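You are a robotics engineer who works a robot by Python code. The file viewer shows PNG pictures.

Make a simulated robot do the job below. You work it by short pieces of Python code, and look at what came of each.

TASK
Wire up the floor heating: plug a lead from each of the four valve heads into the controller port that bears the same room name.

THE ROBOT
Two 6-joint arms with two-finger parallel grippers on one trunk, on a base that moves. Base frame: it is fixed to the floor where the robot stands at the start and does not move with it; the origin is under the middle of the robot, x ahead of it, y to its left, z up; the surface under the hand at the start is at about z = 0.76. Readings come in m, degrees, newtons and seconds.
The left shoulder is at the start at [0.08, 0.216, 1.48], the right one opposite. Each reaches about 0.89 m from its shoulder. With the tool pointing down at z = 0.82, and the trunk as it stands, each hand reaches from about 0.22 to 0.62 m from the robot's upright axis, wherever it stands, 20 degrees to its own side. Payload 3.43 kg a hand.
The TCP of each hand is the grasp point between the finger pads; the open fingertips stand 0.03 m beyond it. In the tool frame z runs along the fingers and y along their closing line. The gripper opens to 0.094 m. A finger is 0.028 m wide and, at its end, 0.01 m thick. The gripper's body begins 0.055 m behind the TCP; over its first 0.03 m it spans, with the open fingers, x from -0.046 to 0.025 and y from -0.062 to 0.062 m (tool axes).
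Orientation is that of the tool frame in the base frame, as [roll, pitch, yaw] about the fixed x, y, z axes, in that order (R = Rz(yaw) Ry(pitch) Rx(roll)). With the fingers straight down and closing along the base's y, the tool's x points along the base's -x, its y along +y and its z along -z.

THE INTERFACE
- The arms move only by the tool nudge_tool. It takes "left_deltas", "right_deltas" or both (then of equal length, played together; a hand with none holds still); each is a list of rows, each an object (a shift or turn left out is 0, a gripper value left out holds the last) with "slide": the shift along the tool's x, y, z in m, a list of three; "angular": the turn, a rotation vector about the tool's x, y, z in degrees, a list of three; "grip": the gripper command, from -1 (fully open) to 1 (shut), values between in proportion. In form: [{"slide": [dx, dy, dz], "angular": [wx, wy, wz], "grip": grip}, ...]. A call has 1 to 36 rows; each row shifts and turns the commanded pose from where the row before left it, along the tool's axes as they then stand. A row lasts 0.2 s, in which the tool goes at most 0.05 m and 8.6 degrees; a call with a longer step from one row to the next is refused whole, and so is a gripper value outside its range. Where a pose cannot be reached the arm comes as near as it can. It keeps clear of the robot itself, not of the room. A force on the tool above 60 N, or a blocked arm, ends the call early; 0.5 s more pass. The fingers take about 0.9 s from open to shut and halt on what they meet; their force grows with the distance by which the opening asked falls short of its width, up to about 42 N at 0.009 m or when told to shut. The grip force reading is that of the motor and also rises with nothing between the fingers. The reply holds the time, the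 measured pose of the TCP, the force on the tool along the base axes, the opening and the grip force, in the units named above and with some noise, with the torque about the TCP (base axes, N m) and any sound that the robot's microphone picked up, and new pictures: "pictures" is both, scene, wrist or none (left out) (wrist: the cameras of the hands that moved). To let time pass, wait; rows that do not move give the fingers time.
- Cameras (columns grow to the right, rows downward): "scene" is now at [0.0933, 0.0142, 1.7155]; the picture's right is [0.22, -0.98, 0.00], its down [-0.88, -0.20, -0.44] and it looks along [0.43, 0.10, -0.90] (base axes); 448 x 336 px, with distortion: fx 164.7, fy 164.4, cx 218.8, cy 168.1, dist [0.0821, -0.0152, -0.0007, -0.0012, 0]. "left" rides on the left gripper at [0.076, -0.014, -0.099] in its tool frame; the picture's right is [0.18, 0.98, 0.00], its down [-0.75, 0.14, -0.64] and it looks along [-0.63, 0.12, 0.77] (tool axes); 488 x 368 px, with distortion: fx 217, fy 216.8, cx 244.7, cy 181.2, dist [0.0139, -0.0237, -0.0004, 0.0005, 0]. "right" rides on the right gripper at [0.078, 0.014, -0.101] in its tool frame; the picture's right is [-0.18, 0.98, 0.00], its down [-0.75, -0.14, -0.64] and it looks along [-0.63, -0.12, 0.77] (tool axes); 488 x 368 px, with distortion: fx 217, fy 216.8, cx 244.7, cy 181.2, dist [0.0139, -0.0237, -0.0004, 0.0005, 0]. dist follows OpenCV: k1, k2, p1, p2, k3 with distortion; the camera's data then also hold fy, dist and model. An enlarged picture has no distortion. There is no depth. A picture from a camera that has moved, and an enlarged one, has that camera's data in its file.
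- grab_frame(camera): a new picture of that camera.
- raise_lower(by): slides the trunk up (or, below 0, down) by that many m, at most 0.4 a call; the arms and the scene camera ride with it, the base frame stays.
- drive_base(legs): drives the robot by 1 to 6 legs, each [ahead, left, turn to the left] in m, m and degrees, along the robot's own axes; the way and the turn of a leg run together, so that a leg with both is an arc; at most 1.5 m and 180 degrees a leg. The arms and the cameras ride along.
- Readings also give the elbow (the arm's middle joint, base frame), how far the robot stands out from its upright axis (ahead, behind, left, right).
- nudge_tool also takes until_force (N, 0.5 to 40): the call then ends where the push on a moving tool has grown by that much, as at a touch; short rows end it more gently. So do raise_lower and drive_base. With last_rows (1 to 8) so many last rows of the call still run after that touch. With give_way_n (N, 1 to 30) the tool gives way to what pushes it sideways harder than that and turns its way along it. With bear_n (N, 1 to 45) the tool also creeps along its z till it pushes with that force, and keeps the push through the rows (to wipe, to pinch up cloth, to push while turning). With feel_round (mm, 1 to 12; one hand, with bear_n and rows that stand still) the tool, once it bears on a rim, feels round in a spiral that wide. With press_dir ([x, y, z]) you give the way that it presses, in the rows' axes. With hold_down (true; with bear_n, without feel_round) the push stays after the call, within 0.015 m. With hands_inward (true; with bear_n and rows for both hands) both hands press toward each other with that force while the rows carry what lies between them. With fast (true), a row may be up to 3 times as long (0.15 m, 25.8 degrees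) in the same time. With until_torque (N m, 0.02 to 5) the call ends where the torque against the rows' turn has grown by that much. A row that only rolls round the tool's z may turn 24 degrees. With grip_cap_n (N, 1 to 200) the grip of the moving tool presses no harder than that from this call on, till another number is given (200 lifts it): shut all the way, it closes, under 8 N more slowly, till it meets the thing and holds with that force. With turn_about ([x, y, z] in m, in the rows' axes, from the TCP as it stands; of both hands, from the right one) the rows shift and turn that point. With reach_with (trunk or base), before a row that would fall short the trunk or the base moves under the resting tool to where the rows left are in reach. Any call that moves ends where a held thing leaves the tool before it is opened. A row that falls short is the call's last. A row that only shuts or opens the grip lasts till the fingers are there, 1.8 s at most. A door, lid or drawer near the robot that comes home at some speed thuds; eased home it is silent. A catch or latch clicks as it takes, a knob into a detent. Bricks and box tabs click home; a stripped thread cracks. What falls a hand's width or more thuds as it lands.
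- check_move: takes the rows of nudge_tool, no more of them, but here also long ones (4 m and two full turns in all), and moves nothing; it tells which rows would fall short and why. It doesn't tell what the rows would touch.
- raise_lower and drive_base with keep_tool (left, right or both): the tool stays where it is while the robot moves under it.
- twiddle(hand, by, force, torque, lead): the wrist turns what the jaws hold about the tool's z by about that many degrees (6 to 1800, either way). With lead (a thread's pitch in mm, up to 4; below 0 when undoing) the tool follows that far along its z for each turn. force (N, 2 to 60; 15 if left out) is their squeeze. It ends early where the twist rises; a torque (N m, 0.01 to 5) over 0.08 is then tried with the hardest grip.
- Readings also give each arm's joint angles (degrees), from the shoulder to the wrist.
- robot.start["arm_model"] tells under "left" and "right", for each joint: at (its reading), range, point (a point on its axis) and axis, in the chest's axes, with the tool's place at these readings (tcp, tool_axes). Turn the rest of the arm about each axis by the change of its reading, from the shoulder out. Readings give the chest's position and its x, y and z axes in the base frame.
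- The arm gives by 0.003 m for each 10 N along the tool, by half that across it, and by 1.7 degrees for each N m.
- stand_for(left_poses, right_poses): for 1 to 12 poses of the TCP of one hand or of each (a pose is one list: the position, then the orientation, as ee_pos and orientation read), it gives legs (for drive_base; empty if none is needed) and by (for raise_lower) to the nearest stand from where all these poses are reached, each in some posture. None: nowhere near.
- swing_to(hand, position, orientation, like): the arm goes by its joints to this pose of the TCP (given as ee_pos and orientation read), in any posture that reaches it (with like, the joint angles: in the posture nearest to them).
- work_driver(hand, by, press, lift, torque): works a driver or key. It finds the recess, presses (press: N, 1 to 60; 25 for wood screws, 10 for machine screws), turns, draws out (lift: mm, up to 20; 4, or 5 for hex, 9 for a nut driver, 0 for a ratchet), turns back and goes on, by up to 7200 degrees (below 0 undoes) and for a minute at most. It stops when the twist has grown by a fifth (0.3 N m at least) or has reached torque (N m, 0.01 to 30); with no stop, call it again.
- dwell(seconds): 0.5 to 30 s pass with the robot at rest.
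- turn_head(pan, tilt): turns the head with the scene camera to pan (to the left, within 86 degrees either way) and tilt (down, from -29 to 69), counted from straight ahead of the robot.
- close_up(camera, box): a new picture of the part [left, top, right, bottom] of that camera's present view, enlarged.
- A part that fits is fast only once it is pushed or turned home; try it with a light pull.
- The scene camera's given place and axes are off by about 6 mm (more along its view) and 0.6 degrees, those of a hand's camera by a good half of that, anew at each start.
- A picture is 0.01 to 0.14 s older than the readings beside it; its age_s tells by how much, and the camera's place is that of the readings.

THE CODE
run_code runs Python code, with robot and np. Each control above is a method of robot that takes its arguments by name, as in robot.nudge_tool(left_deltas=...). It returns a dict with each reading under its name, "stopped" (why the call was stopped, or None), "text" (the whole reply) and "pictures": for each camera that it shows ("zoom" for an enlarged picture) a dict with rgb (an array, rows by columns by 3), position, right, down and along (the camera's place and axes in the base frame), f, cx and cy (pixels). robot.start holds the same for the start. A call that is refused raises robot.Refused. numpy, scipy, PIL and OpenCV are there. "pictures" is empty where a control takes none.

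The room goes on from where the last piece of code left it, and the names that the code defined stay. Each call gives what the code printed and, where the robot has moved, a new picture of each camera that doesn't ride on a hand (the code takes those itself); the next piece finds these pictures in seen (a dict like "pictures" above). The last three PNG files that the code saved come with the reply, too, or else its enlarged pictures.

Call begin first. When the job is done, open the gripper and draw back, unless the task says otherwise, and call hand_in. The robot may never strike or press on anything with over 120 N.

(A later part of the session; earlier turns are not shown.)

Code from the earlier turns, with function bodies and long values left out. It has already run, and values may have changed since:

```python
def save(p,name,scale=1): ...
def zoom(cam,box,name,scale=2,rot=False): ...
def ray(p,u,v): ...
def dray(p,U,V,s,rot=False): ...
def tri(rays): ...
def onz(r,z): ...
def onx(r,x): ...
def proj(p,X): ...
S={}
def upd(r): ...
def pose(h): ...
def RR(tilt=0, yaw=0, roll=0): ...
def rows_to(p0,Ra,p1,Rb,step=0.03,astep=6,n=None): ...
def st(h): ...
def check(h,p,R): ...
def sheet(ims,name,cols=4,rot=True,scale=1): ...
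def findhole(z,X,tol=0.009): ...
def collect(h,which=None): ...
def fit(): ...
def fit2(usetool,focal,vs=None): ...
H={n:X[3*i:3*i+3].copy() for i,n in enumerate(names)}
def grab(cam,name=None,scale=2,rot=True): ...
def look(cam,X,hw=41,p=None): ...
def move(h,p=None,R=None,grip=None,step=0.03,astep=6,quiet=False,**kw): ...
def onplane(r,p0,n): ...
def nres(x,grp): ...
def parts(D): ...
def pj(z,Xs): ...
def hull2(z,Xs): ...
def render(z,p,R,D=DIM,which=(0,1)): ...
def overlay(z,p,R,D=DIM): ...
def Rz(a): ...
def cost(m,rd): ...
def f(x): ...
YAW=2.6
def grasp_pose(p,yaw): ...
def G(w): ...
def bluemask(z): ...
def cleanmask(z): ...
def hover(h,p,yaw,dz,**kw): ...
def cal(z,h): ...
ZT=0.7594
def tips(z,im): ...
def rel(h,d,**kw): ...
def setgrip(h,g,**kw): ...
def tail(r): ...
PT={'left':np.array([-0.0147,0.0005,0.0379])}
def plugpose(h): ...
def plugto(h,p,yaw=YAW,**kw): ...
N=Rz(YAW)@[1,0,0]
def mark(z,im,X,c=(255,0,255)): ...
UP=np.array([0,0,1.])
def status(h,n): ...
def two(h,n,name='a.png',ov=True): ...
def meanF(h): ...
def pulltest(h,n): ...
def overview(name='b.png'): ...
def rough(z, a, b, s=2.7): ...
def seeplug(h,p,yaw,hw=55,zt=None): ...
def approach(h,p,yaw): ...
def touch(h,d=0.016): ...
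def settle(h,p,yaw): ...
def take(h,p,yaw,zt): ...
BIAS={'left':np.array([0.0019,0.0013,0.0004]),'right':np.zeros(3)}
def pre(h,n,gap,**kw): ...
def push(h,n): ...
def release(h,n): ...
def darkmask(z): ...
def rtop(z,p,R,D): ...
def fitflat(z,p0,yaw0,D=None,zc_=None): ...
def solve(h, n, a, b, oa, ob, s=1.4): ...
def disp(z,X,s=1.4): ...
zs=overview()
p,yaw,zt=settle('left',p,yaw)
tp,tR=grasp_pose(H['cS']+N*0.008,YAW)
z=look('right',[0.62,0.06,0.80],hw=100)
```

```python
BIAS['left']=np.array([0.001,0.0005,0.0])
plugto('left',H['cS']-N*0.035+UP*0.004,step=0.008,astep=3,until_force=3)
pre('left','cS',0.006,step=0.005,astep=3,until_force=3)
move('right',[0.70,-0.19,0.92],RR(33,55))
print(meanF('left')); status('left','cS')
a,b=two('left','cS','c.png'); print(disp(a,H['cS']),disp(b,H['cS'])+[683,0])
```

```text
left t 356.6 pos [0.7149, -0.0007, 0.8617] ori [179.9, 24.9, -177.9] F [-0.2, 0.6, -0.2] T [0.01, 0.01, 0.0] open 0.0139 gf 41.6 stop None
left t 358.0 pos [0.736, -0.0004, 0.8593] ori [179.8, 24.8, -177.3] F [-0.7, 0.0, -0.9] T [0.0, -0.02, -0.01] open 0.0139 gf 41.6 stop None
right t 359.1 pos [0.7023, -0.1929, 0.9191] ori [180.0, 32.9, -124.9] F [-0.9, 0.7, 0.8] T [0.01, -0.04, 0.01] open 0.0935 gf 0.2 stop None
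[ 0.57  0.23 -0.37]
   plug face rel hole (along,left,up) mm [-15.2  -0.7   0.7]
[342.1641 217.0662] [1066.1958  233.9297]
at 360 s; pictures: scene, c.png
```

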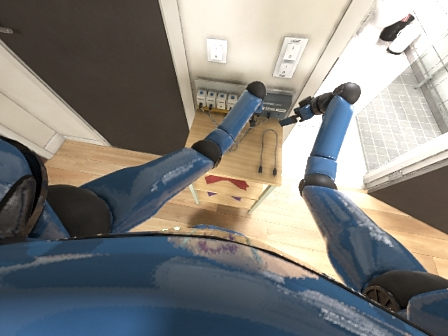

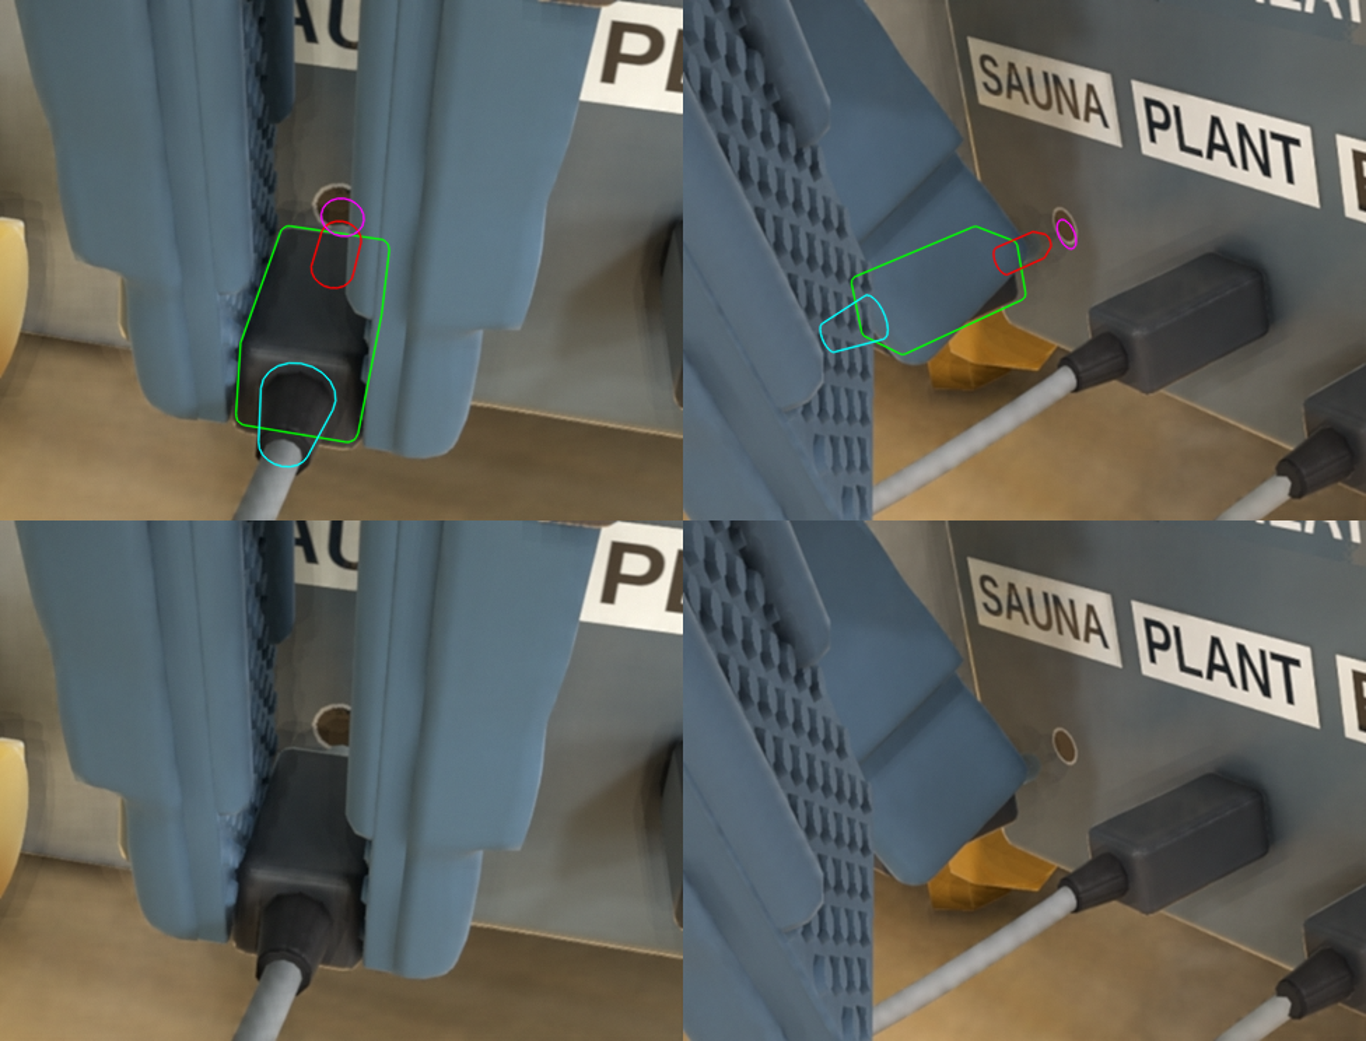

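```python
e=solve('left','cS',a,b,(-3,-14),(8,-7))
rel('left',Rz(YAW)@[-0.013-e[0],-e[1],-e[2]],step=0.002)
status('left','cS'); a,b=two('left','cS','b.png',ov=False)
ok=push('left','cS'); print(ok)
a,b=two('left','cS',ov=False)
```

```text
bias [2.7 0.8 0.5] resid [-0.   0.9  0.2 -1.3] true plug face rel hole [-17.8  -1.6   0.2]
left t 360.5 pos [0.7417, 0.0007, 0.8588] ori [179.7, 24.8, -177.3] F [0.5, 0.3, -0.5] T [0.0, -0.02, -0.01] open 0.0139 gf 42.0 stop None
   plug face rel hole (along,left,up) mm [-9.5  0.3 -0.1]
   stopped in row 12 (left hand): the force on the tool changed by as much as was asked; the commanded pose now lies on the row's line, as far along as the tool got
[-3.12 -1.11  0.42]
   plug face rel hole (along,left,up) mm [-3.4  1.8  1.2]
   heard: snap | stopped in row 13 (left hand): the force on the tool changed by as much as was asked; the commanded pose now lies on the row's line, as far along as the tool got
[-6.26  0.03  1.17]
   plug face rel hole (along,left,up) mm [0.8 1.3 0.7]
   F [-5.07 -0.03  0.85] along 0.8
   F [-2.11 -2.45  0.8 ] along 0.8
   F [-0.39 -2.42  0.81] along 0.8
   F [-0.11 -2.45  0.84] along 0.8
   F [-0.11 -2.35  1.26] along 0.8
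   F [ 2.05 -2.31  0.64] along 0.7
   F [ 4.24 -2.3   0.08] along 0.8
True
at 375 s; pictures: scene, b.png, a.png
```

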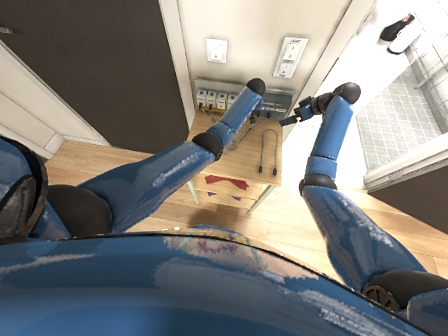

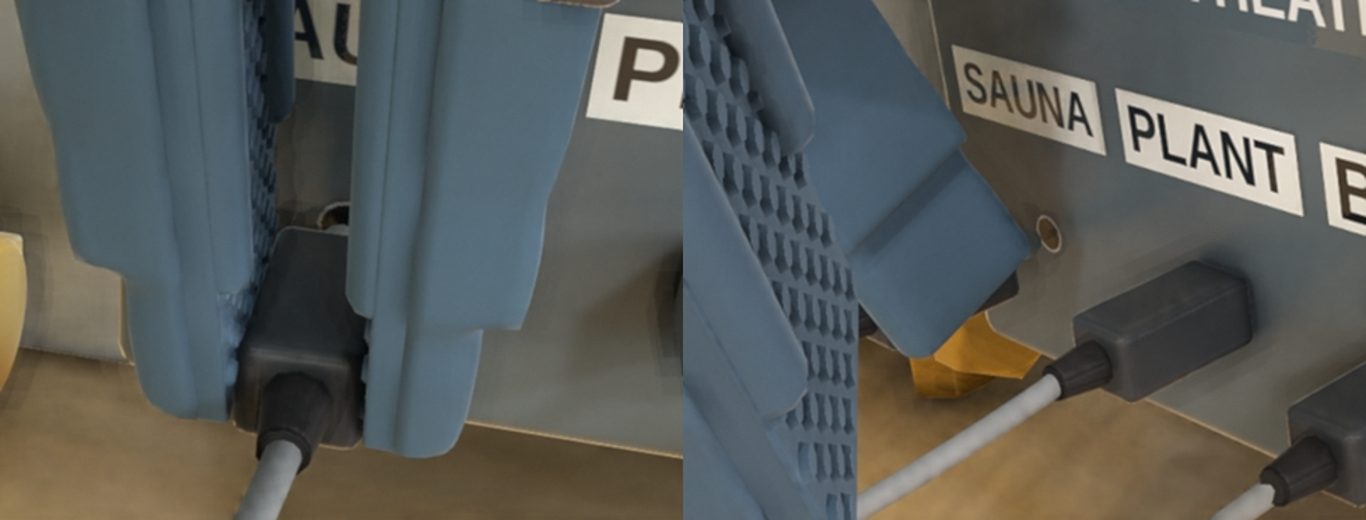

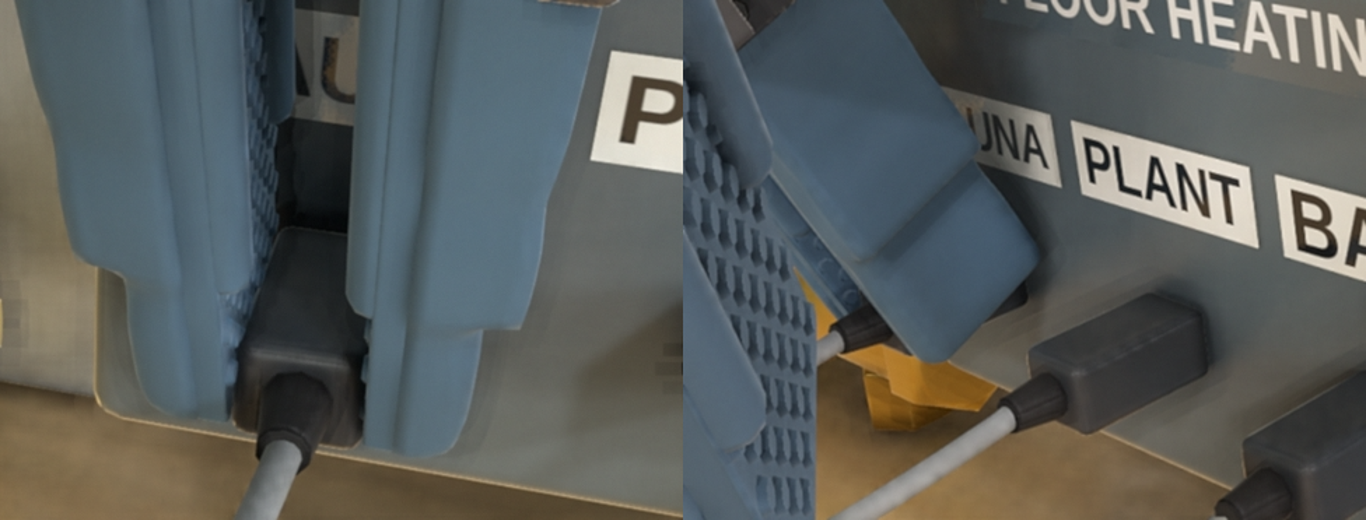

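```python
release('left','cS')
z=look('right',H['cS']-N*0.02,hw=55); sheet([z['rgb']],'a.png',1,scale=1.6)
move('left',[0.60,0.32,0.95],RR(25,-20))
move('right',[0.60,-0.28,0.95],RR(25,10),grip=-1)
zs=overview()
pD1,yD1=rough(zs,(850,757),(854,695)); pD2,yD2=rough(zs,(988,783),(990,718)); print(pD1,yD1,pD2,yD2)
```

```text
stopped in row 7 (left hand): the force on the tool changed by as much as was asked; the commanded pose now lies on the row's line, as far along as the tool got
[-2.25 -2.53  0.64]
   plug face rel hole (along,left,up) mm [0.8 1.3 0.7]
left t 378.7 pos [0.754, 0.0022, 0.8593] ori [-180.0, 25.0, -177.1] F [-0.1, 0.2, 0.1] T [0.0, -0.01, -0.02] open 0.0279 gf 0.0 stop None
   meanF [0.09, -0.13, 0.17]  
left t 380.7 pos [0.7065, 0.0001, 0.9191] ori [-180.0, 25.0, -177.1] F [0.2, -0.3, -0.4] T [0.0, 0.04, -0.02] open 0.0279 gf 0.1 stop None
left t 383.6 pos [0.5998, 0.3217, 0.9508] ori [-179.8, 24.9, 160.1] F [-0.3, -0.6, -0.3] T [-0.01, 0.03, -0.01] open 0.0279 gf 0.1 stop None
right t 385.7 pos [0.5994, -0.2795, 0.9507] ori [179.9, 25.2, -170.0] F [0.3, 1.3, 0.4] T [-0.01, -0.01, 0.01] open 0.0935 gf 0.1 stop None
[ 0.4565 -0.1061  0.7654] -176.79381868195497 [ 0.4574 -0.174   0.7654] -177.20389923202984
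at 386 s; pictures: scene, a.png, b.png
```

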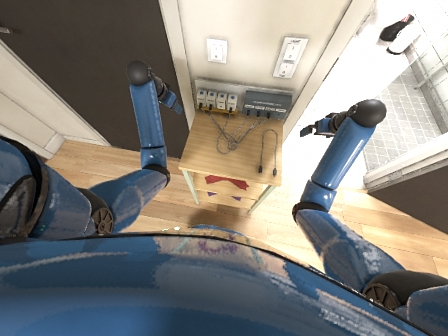

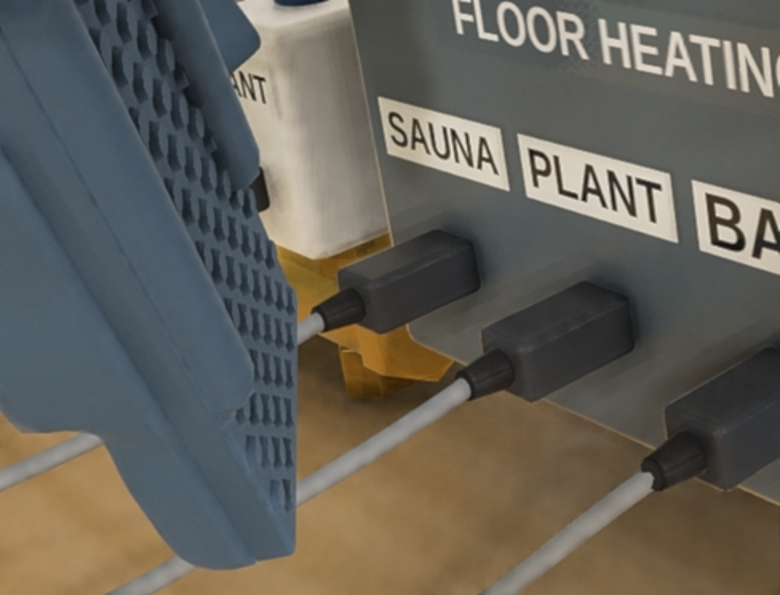

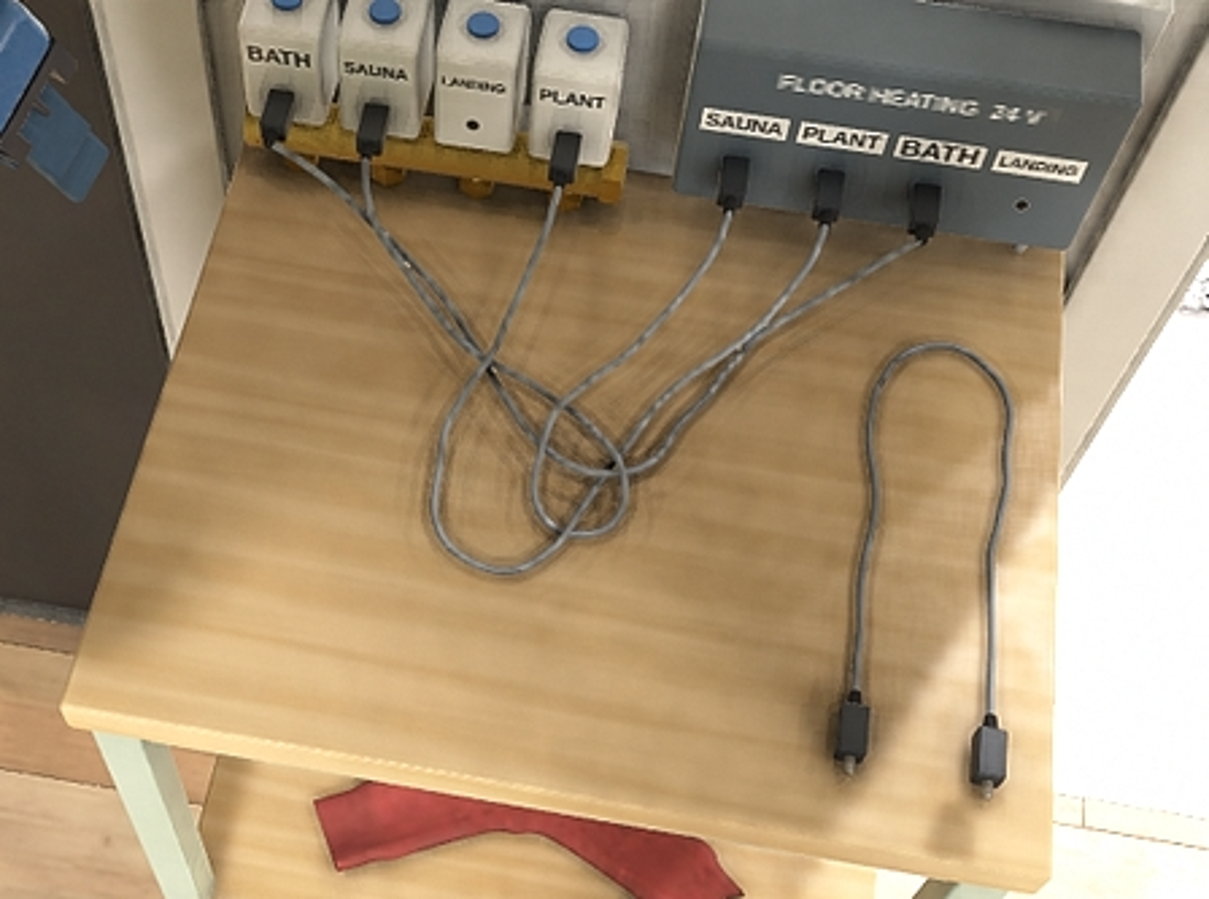

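```python
r=upd(robot.raise_lower(by=0.13,keep_tool='both')); print(tail(r),S['chest position'])
def vpose(p,yaw,dz):
    c=np.array(p)-Rz(yaw)@[0.0135,0,0]; c[2]=ZT+0.03+dz
    return c,RR(0,yaw-180)
p=pD1+[0.004,-0.005,0]; yaw=yD1+360
tp,tR=vpose(p,yaw,0.05); print(check('right',tp,tR))
move('right',tp+[0,0,0.04],tR,grip=G(0.036)); move('right',tp,tR)
p,yaw,i1=seeplug('right',p,yaw)
move('right',*vpose(p,yaw,0.018))
p,yaw,i2=seeplug('right',p,yaw)
sheet([i1,i2],'a.png',2,scale=1.3); grab('right','r.png'); print(S['right_joint angles'])
```

```text
[0.0002, -0.0002, 1.3782]
every row is in reach
right t 390.2 pos [0.4744, -0.1084, 0.8798] ori [-179.7, 0.2, -177.0] F [0.4, 0.4, -0.8] T [0.02, 0.02, -0.01] open 0.0352 gf 0.1 stop None
right t 391.0 pos [0.475, -0.1128, 0.8391] ori [179.8, -0.2, -176.7] F [0.3, 0.3, 0.9] T [0.01, 0.02, 0.03] open 0.0352 gf 0.1 stop None
 plug [ 0.469  -0.113   0.7654] 182.3 0.99 in tool [ 0.0057 -0.0001  0.0737]
right t 391.9 pos [0.4824, -0.1121, 0.8086] ori [179.9, -0.4, -177.6] F [0.4, 0.9, 0.2] T [0.01, -0.01, 0.01] open 0.0352 gf 0.0 stop None
 plug [ 0.4692 -0.1127  0.7654] 182.4 0.99 in tool [ 0.0129 -0.0001  0.0433]
[-14.4, 9.4, 0.0, 84.7, 0.1, -94.4, 11.9]
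at 392 s; pictures: scene, a.png, r.png
```

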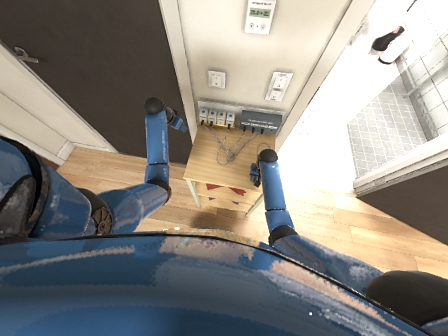

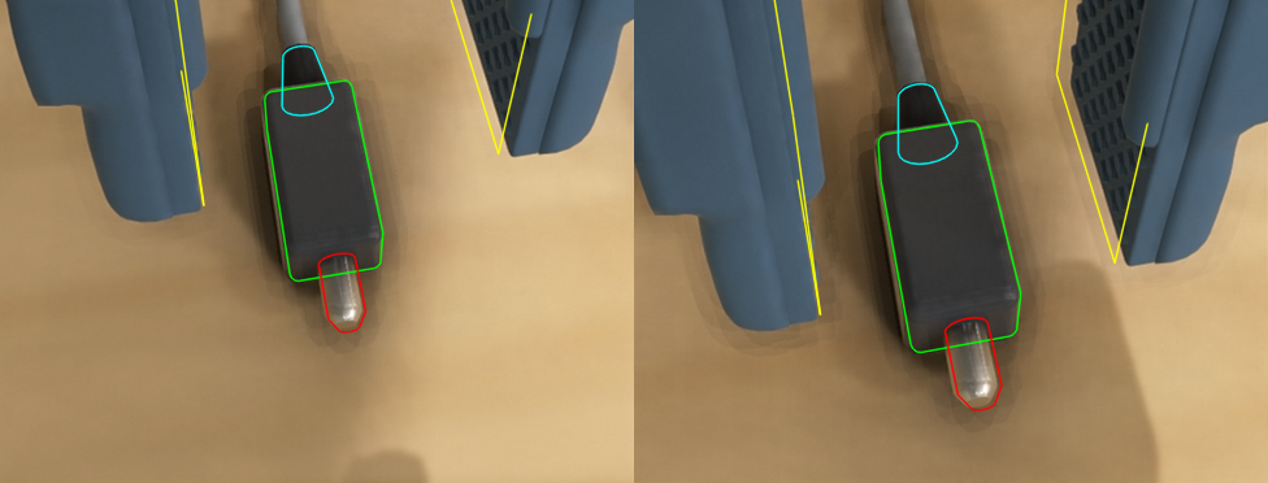

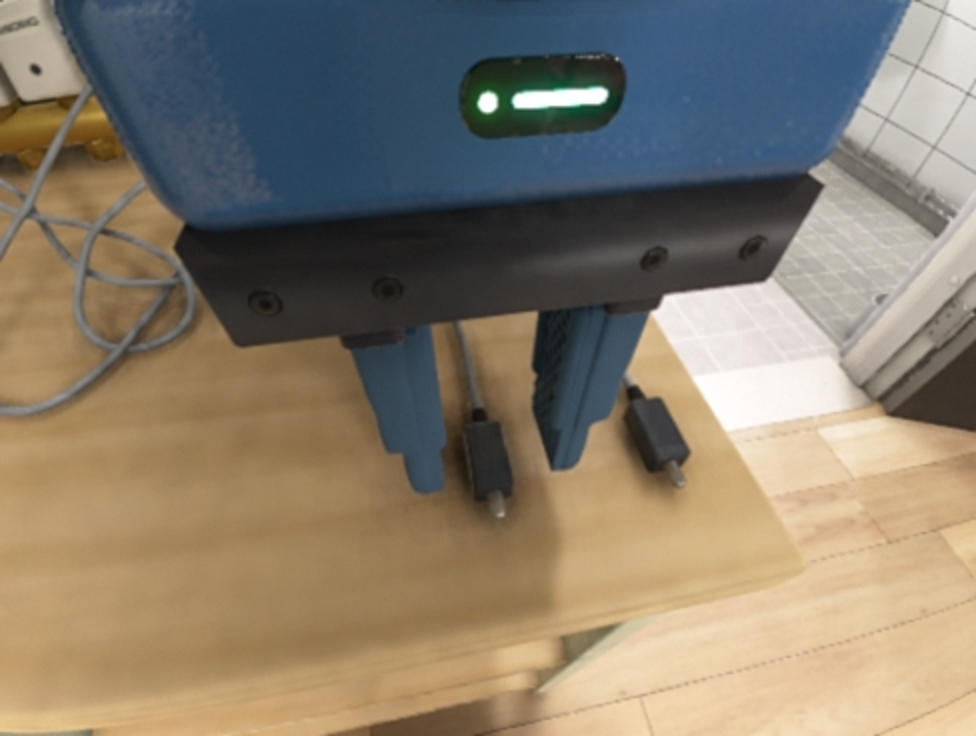

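```python
move('right',*vpose(p,yaw,0.006),quiet=True)
touch('right'); rel('right',[0,0,0.0015],quiet=True); setgrip('right',1)
rel('right',[0,0,0.015],step=0.006,until_force=3)
for c,y in [((0.455,-0.075),135),((0.448,-0.01),90),((0.468,0.05),58)]:
    print(check('right',[c[0],c[1],0.807],RR(0,y-180)))
    move('right',[c[0],c[1],0.807],RR(0,y-180),step=0.01,astep=5,until_force=3)
print(S['right_joint angles'])
grab('right','r.png');
```

```text
stopped in row 7 (right hand): the force on the tool changed by as much as was asked; the commanded pose now lies on the row's line, as far along as the tool got
 touch z 0.7900 stopped
right t 396.5 pos [0.4815, -0.1124, 0.7916] ori [-179.6, 0.4, -177.5] F [-0.9, 0.1, 0.3] T [0.0, 0.05, -0.03] open 0.0139 gf 42.2 stop None
   meanF [-0.57, 0.24, -0.04]  
right t 397.6 pos [0.4812, -0.1121, 0.807] ori [-179.8, 0.3, -177.5] F [0.6, 0.4, -0.1] T [0.01, -0.02, 0.01] open 0.0139 gf 42.1 stop None
every row is in reach
right t 400.0 pos [0.4566, -0.0753, 0.808] ori [179.9, 0.1, 134.8] F [0.0, 0.4, -0.3] T [0.01, -0.01, 0.01] open 0.0139 gf 42.0 stop None
every row is in reach
right t 403.3 pos [0.4459, -0.0094, 0.8064] ori [-179.9, 0.0, 90.1] F [0.3, 0.4, -0.5] T [0.04, -0.06, 0.02] open 0.0139 gf 42.0 stop None
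every row is in reach
right t 406.2 pos [0.4702, 0.0497, 0.8073] ori [-179.9, 0.0, 57.9] F [0.4, -0.5, -1.0] T [-0.01, 0.0, 0.03] open 0.0139 gf 42.3 stop None
[-34.2, 19.1, 0.0, 70.8, 0.1, -89.9, 156.2]
at 406 s; pictures: scene, r.png
```

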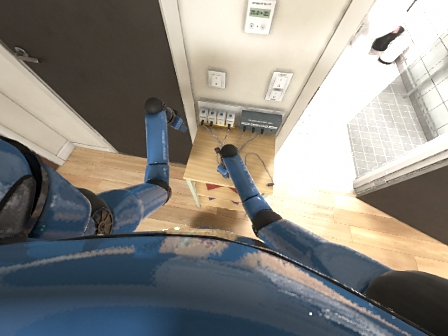

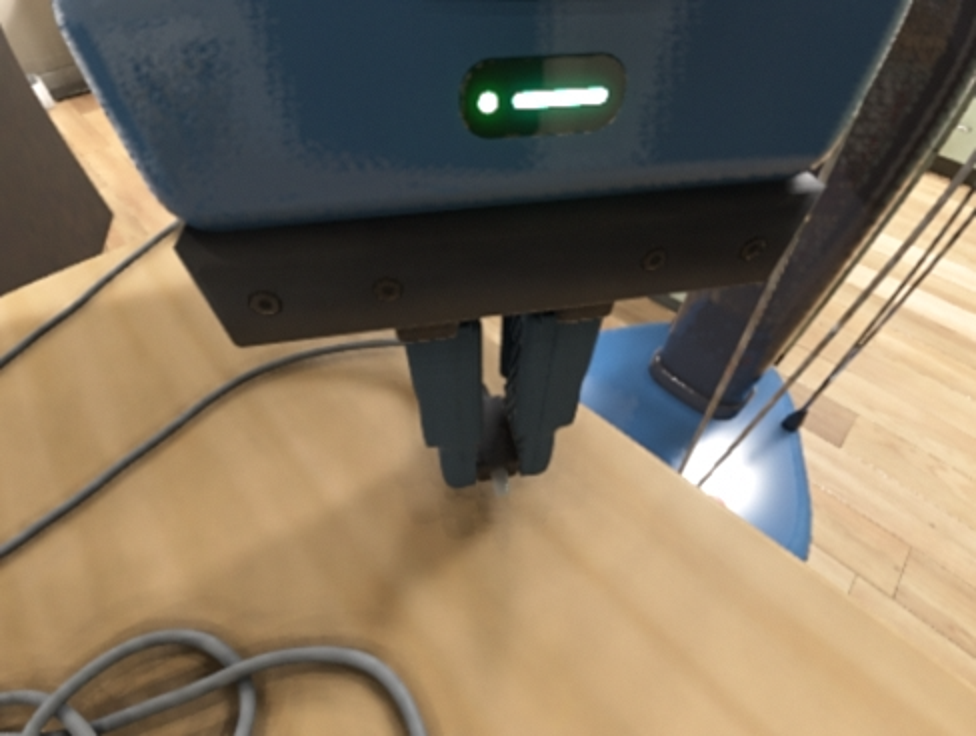

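```python
rel('right',[0,0,-0.010],step=0.004,quiet=True)
touch('right'); setgrip('right',G(0.034))
rel('right',[0,0,0.07],step=0.015)
move('right',[0.50,-0.12,0.90],RR(0,-60),step=0.03)
move('right',[0.52,-0.30,0.93],RR(10,0),step=0.03)
zs=overview()
```

```text
stopped in row 9 (right hand): the force on the tool changed by as much as was asked; the commanded pose now lies on the row's line, as far along as the tool got
 touch z 0.7919 stopped
right t 410.9 pos [0.4697, 0.0489, 0.7916] ori [-179.9, 0.0, 58.0] F [0.4, 1.3, 0.0] T [-0.02, 0.0, 0.01] open 0.0337 gf 0.1 stop None
   meanF [-0.12, 0.25, -0.07]  
right t 412.2 pos [0.4691, 0.051, 0.8622] ori [-179.9, -0.1, 58.0] F [-1.0, 0.1, 0.4] T [-0.06, 0.0, 0.02] open 0.0337 gf 0.0 stop None
right t 415.1 pos [0.4997, -0.1214, 0.8999] ori [179.8, 0.1, 119.8] F [-0.1, 0.2, 0.5] T [0.01, -0.01, -0.01] open 0.0337 gf 0.0 stop None
right t 417.6 pos [0.5206, -0.3011, 0.9291] ori [179.8, 10.0, -179.8] F [-0.2, 0.4, 0.5] T [-0.02, 0.02, -0.03] open 0.0337 gf 0.1 stop None
at 418 s; pictures: scene, b.png
```

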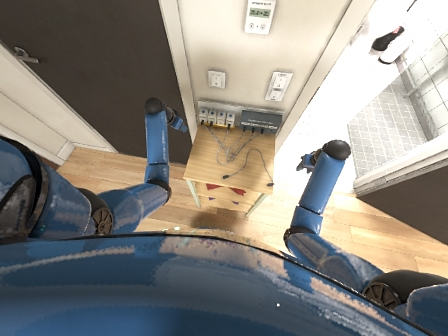

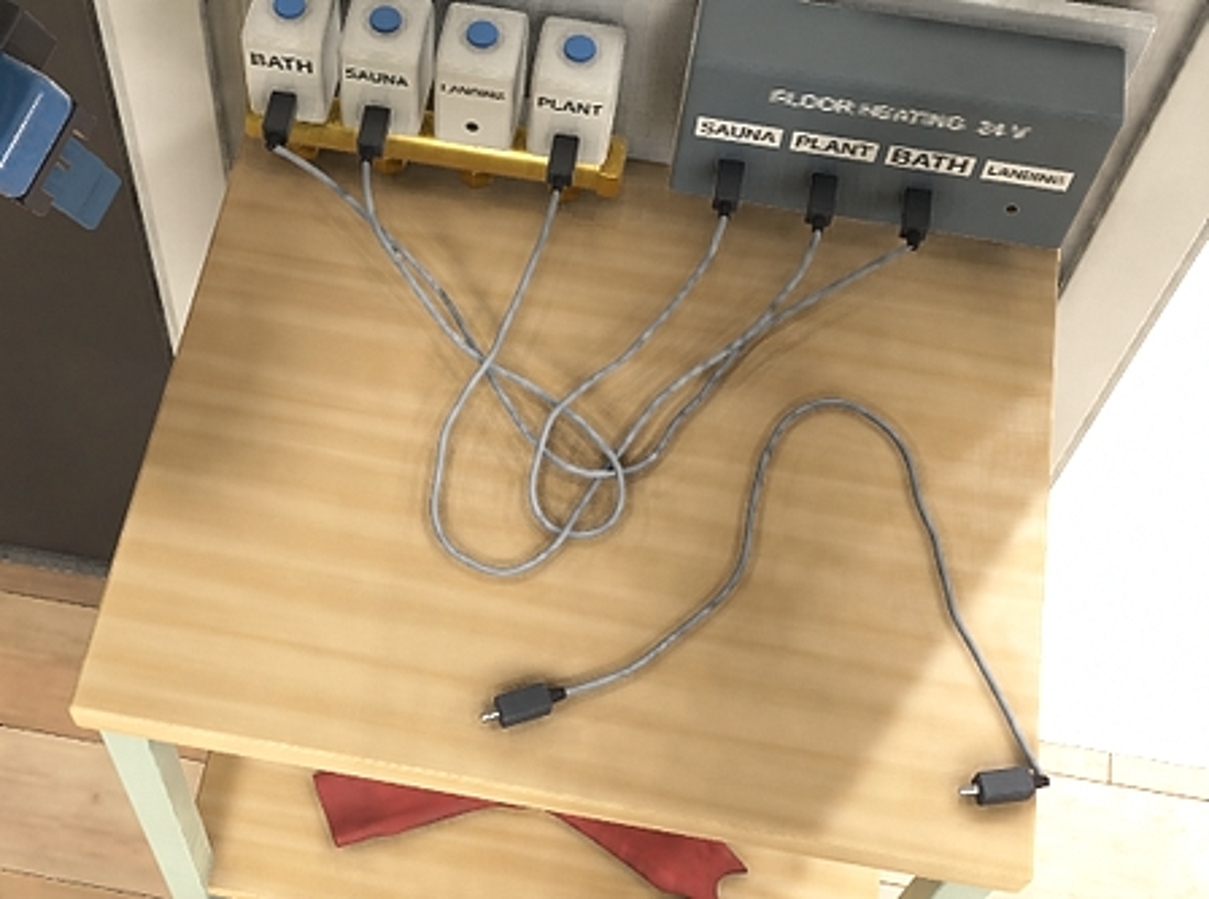

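```python
pD1,yD1=rough(zs,(499,712),(566,692)); pD2,yD2=rough(zs,(977,790),(1048,780)); print(pD1,yD1,pD2,yD2)
p=pD2+[0.010,-0.005,0]; yaw=yD2
tp,tR=grasp_pose(p,yaw); print(check('right',tp+[0,0,0.07],tR)); print(check('right',tp,tR))
move('right',tp+[0,0,0.10],tR)
hover('right',p,yaw,0.05)
p,yaw,i1=seeplug('right',p,yaw,hw=70)
sheet([i1],'a.png',1,scale=2); grab('right','r.png'); print(S['right_joint angles'])
```

```text
[0.4432 0.0699 0.7654] 120.56932935773709 [ 0.4547 -0.1752  0.7654] 111.06385154379083
every row is in reach
every row is in reach
right t 421.7 pos [0.4759, -0.2067, 0.8927] ori [179.6, 24.4, -72.1] F [-0.2, 0.3, 0.4] T [-0.01, 0.02, -0.01] open 0.0337 gf 0.0 stop None
  OFF 0.0013 3.1 [9.7, 12.3, 0.0, 92.8, 23.7, -115.3, -109.3]
   right hand out of reach, approached as far as the arm can: row 19 (row 19: joint 5 at its end (1 is at the shoulder); short by 0.003 m and 3.0 degrees)
right t 422.5 pos [0.4755, -0.2078, 0.8445] ori [-180.0, 25.2, -69.1] F [-0.3, 0.4, 0.1] T [0.02, 0.03, -0.02] open 0.0337 gf 0.1 stop None
 plug [ 0.4702 -0.1831  0.7654] 110.8 0.99 in tool [ 0.0111 -0.0039  0.0822]
[9.8, 12.1, 0.0, 84.1, 22.6, -108.2, -115.8]
at 422 s; pictures: scene, a.png, r.png
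```

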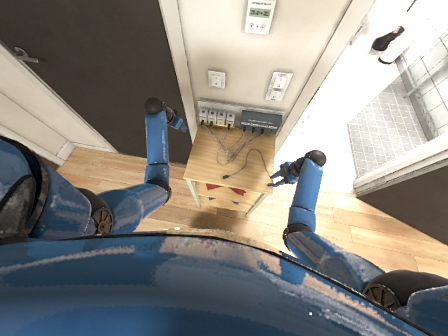

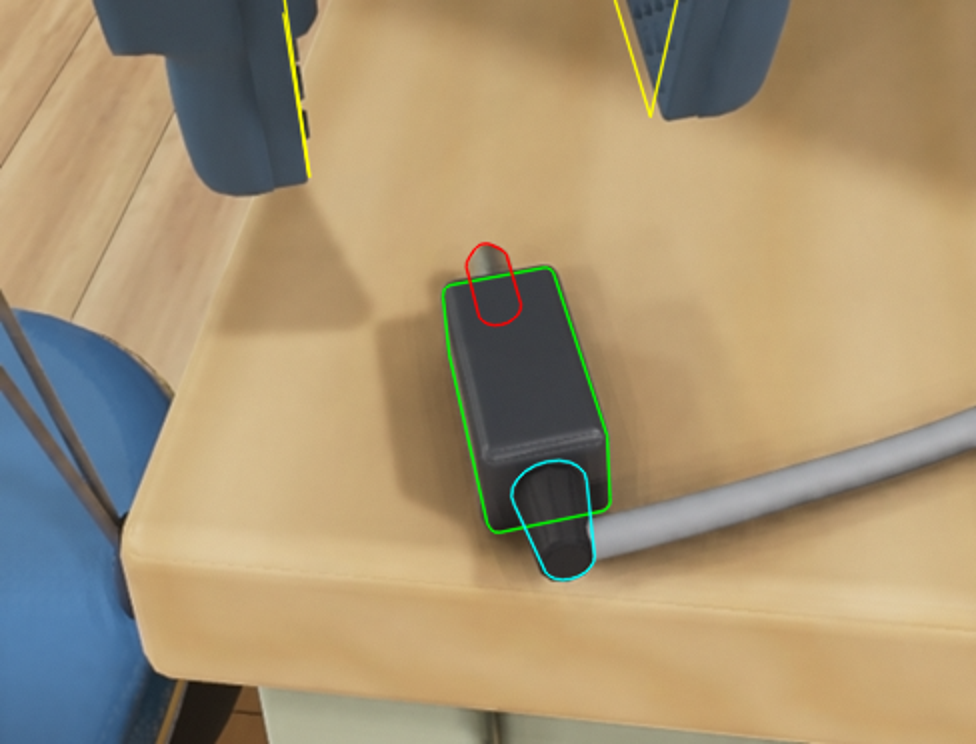

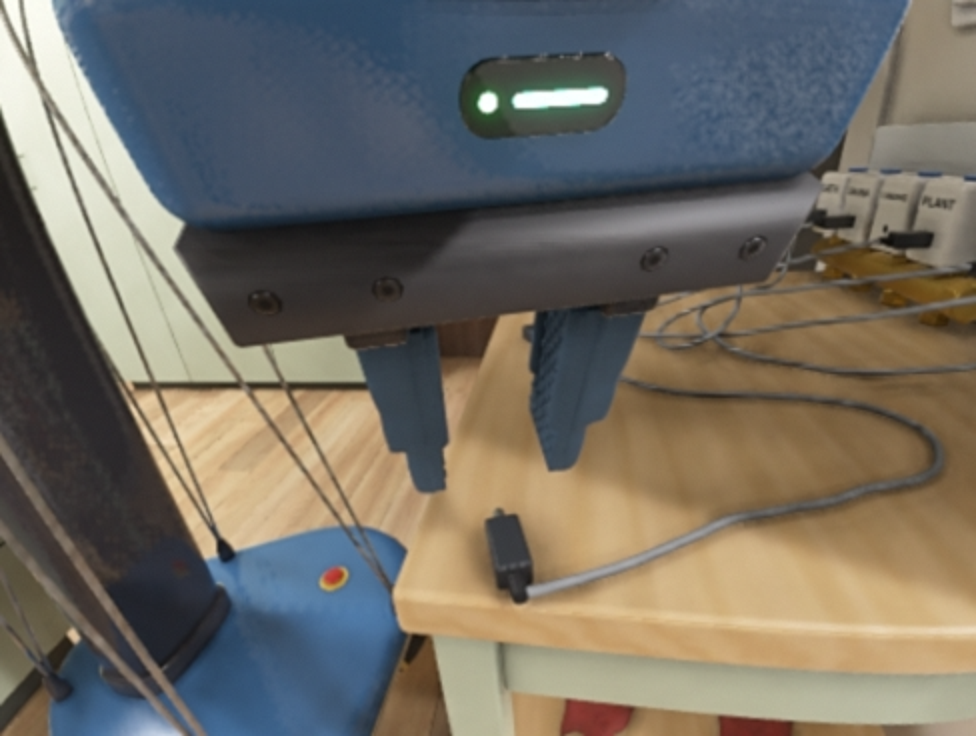

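```python
hover('right',p,yaw,0.022,grip=G(0.027))
upd(robot.dwell(seconds=0.5))
p,yaw,i1=seeplug('right',p,yaw)
p,yaw,zt=settle('right',p,yaw)
```

```text
right t 423.4 pos [0.4798, -0.2081, 0.8153] ori [180.0, 25.0, -69.0] F [1.0, 0.4, -0.1] T [-0.06, -0.02, 0.01] open 0.0267 gf 0.1 stop None
 plug [ 0.4696 -0.1815  0.7654] 111.0 0.99 in tool [-0.0048  0.0004  0.0572]
 plug [ 0.4699 -0.1837  0.7654] 110.7 0.97 in tool [-0.0105 -0.0004  0.0436]
   stopped in row 8 (right hand): the force on the tool changed by as much as was asked; the commanded pose now lies on the row's line, as far along as the tool got
 touch z 0.7933 stopped
 plug [ 0.4704 -0.1842  0.7662] 111.1 0.95 in tool [-0.0131  0.0004  0.036 ]
 err [-0.0011  0.0009] yaw err 0.3
at 427 s; pictures: scene, a.png
```

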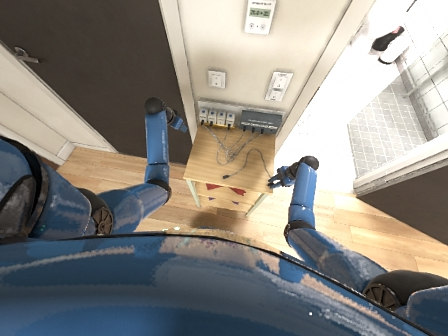

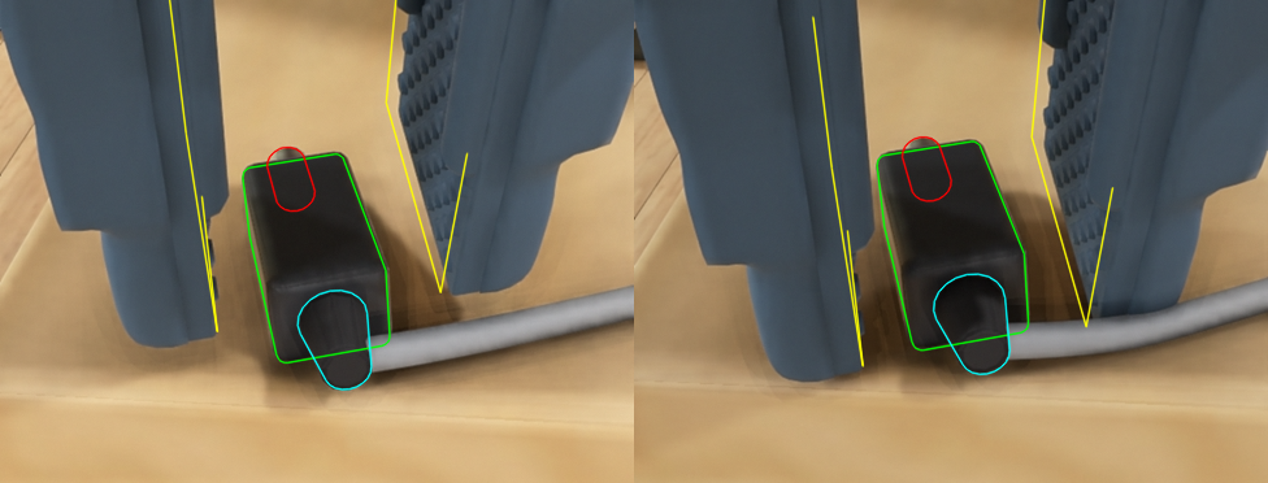

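```python
take('right',p,yaw,zt); print(PT)
rel('right',[0,0,0.012],step=0.006,until_force=3)
p=pD1+[0.013,-0.006,0]; yaw=yD1
tp,tR=grasp_pose(p,yaw); print(check('left',tp+[0,0,0.07],tR)); print(check('left',tp,tR))
p0,Ra=pose('left')
way=[(np.array([0.52,0.16,0.90]),RR(20,30)),(np.array([0.48,0.08,0.88]),RR(20,80)),(tp+[0,0,0.055],tR),(tp,tR)]
rows=[]
for q,Rq in way: rows+=rows_to(p0,Ra,q,Rq,n=6); p0,Ra=q,Rq
print(robot.check_move(left_deltas=rows)['text'])
```

```text
right t 429.2 pos [0.4801, -0.2101, 0.7932] ori [-180.0, 25.0, -69.2] F [0.4, 0.4, 1.0] T [0.02, 0.01, 0.03] open 0.0137 gf 42.0 stop None
   meanF [-0.4, 0.31, -0.13]  
{'left': array([-0.0149,  0.0005,  0.0377]), 'right': array([-0.0128, -0.0005,  0.0368])}
right t 430.2 pos [0.4807, -0.209, 0.806] ori [-180.0, 25.0, -69.1] F [-1.0, -0.1, 0.9] T [0.01, -0.02, -0.01] open 0.0137 gf 41.9 stop None
every row is in reach
every row is in reach
every row is in reach
at 430 s; pictures: scene, b.png
```

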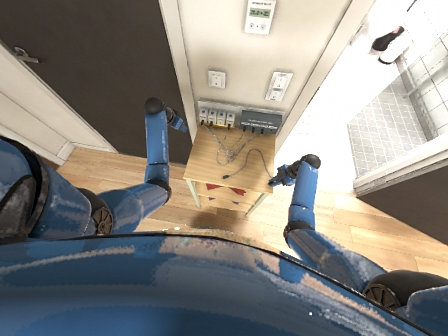

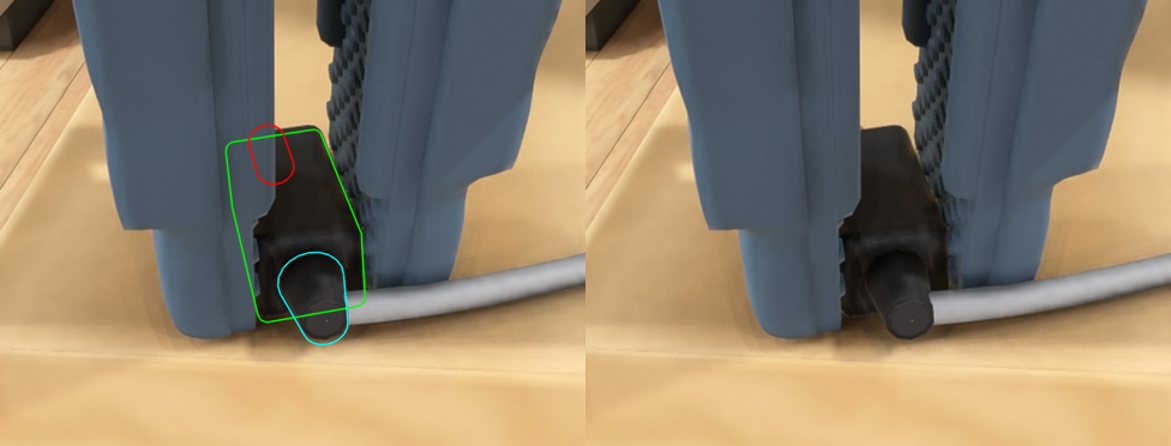

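```python
for q,Rq in way[:2]: move('left',q,Rq,grip=G(0.036))
p,yaw=approach('left',p,yaw); print(S['left_joint angles'],S['left_elbow'])
```

```text
left t 432.4 pos [0.5202, 0.1581, 0.8984] ori [179.8, 20.4, -149.8] F [-0.3, -0.1, 0.0] T [0.0, -0.04, -0.05] open 0.0358 gf 0.0 stop None
left t 434.6 pos [0.481, 0.0813, 0.881] ori [179.9, 19.9, -100.1] F [-0.1, 1.1, -0.2] T [0.0, -0.01, 0.0] open 0.0358 gf 0.1 stop None
left t 436.5 pos [0.4702, 0.0377, 0.8425] ori [179.5, 24.8, -59.8] F [0.6, -0.8, 0.2] T [0.0, -0.03, 0.01] open 0.0358 gf 0.0 stop None
 plug [0.4539 0.0628 0.7654] 121.6 0.99 in tool [0.0052 0.0007 0.0825]
left t 437.1 pos [0.4677, 0.0397, 0.8159] ori [-179.8, 25.4, -58.6] F [-0.5, 0.3, 0.8] T [0.03, -0.01, 0.02] open 0.0358 gf 0.1 stop None
 plug [0.4523 0.0641 0.7654] 121.5 0.99 in tool [-0.0044  0.0007  0.058 ]
[-30.1, 25.2, 0.0, 59.7, -12.5, -107.0, 150.3] [0.2444, 0.1243, 1.067]
at 437 s; pictures: scene, a.png, l.png
```

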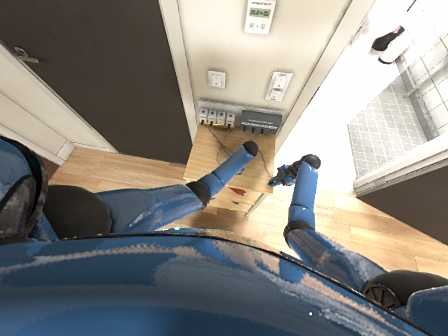

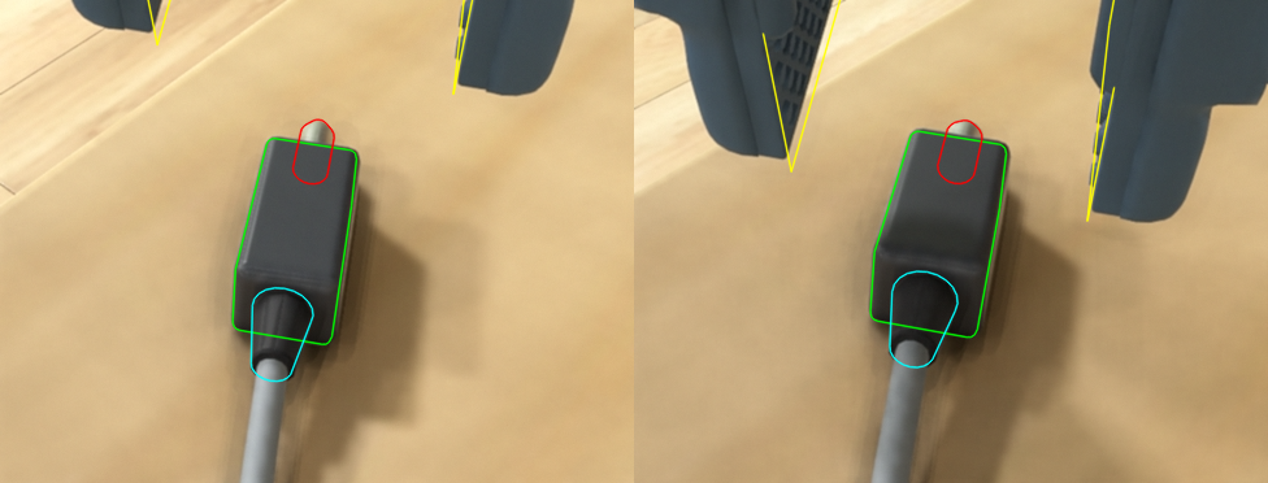

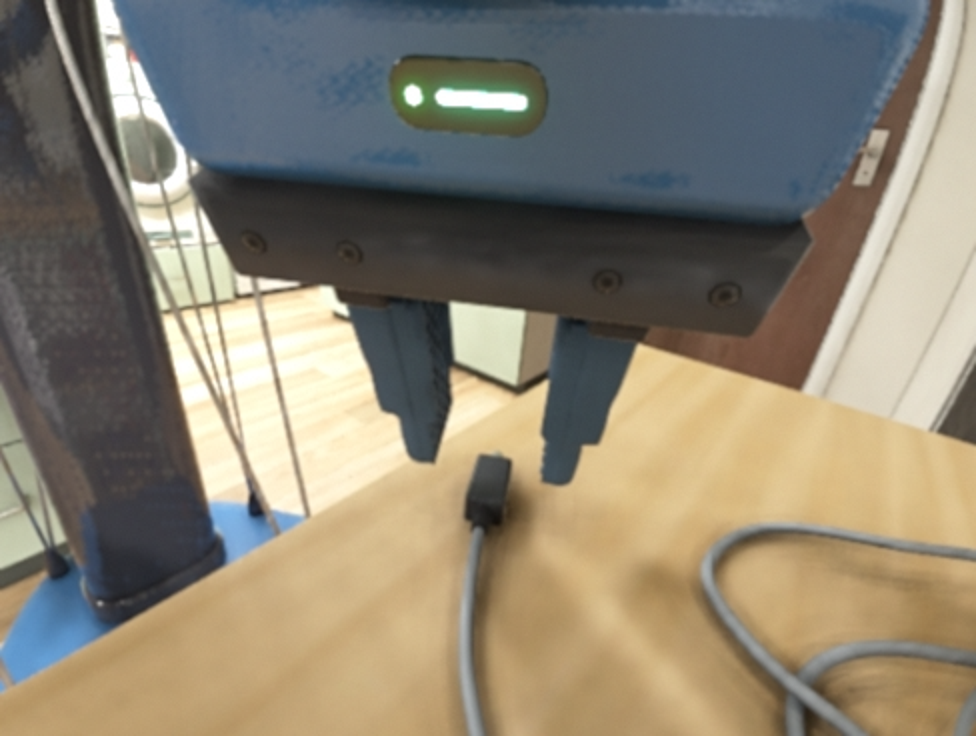

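```python
p,yaw,zt=settle('left',p,yaw)
take('left',p,yaw,zt); print(PT)
rel('left',[0,0,0.03],step=0.008,until_force=3)
plugto('left',[0.49,0.14,0.82],yaw=85,step=0.01,astep=4,until_force=3)
plugto('right',[0.50,-0.19,0.82],yaw=70,step=0.01,astep=4,until_force=3)
plugto('left',[0.54,0.22,0.87],yaw=25,step=0.01,astep=4,until_force=3)
plugto('right',[0.56,-0.21,0.87],yaw=0,step=0.01,astep=4,until_force=3)
zs=overview('c.png')
```

```text
plug [0.4527 0.0647 0.7654] 121.7 0.99 in tool [-0.0103 -0.0008  0.0444]
   stopped in row 8 (left hand): the force on the tool changed by as much as was asked; the commanded pose now lies on the row's line, as far along as the tool got
 touch z 0.7923 stopped
 plug [0.4534 0.0639 0.7652] 121.7 0.98 in tool [-0.0139  0.0006  0.0363]
 err [-0.0013  0.    ] yaw err -0.3
   stopped in row 5 (left hand): the force on the tool changed by as much as was asked; the commanded pose now lies on the row's line, as far along as the tool got
 touch z 0.7930 stopped
 plug [0.4536 0.0635 0.7659] 121.5 0.98 in tool [-0.015   0.0004  0.0368]
 err [-0.0001 -0.0002] yaw err -0.5
left t 445.0 pos [0.4684, 0.039, 0.7938] ori [-179.9, 24.9, -58.0] F [0.0, -0.6, 0.0] T [-0.08, -0.02, 0.02] open 0.0137 gf 42.3 stop None
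   meanF [-0.06, 0.17, 0.49]  
{'left': array([-0.0146,  0.0005,  0.0375]), 'right': array([-0.0128, -0.0005,  0.0368])}
left t 446.6 pos [0.4685, 0.04, 0.8251] ori [-179.9, 24.9, -57.9] F [0.2, 0.3, -0.4] T [0.0, 0.02, -0.03] open 0.0137 gf 41.8 stop None
left t 450.2 pos [0.4874, 0.1101, 0.8471] ori [179.9, 24.9, -95.0] F [-0.1, -0.1, -0.7] T [0.04, 0.03, 0.01] open 0.0137 gf 41.9 stop None
right t 452.8 pos [0.4889, -0.2166, 0.8483] ori [179.9, 24.9, -109.9] F [0.2, 0.4, -0.4] T [-0.01, -0.03, 0.04] open 0.0138 gf 41.9 stop None
left t 457.8 pos [0.5144, 0.2077, 0.897] ori [-179.9, 25.1, -154.8] F [-0.4, -0.6, 0.0] T [-0.03, 0.0, 0.02] open 0.0137 gf 42.2 stop None
right t 462.1 pos [0.534, -0.2109, 0.8982] ori [179.9, 24.9, 179.9] F [-0.2, -0.3, -0.5] T [-0.01, -0.01, 0.03] open 0.0138 gf 42.5 stop None
at 462 s; pictures: scene, a.png, b.png, c.png
```

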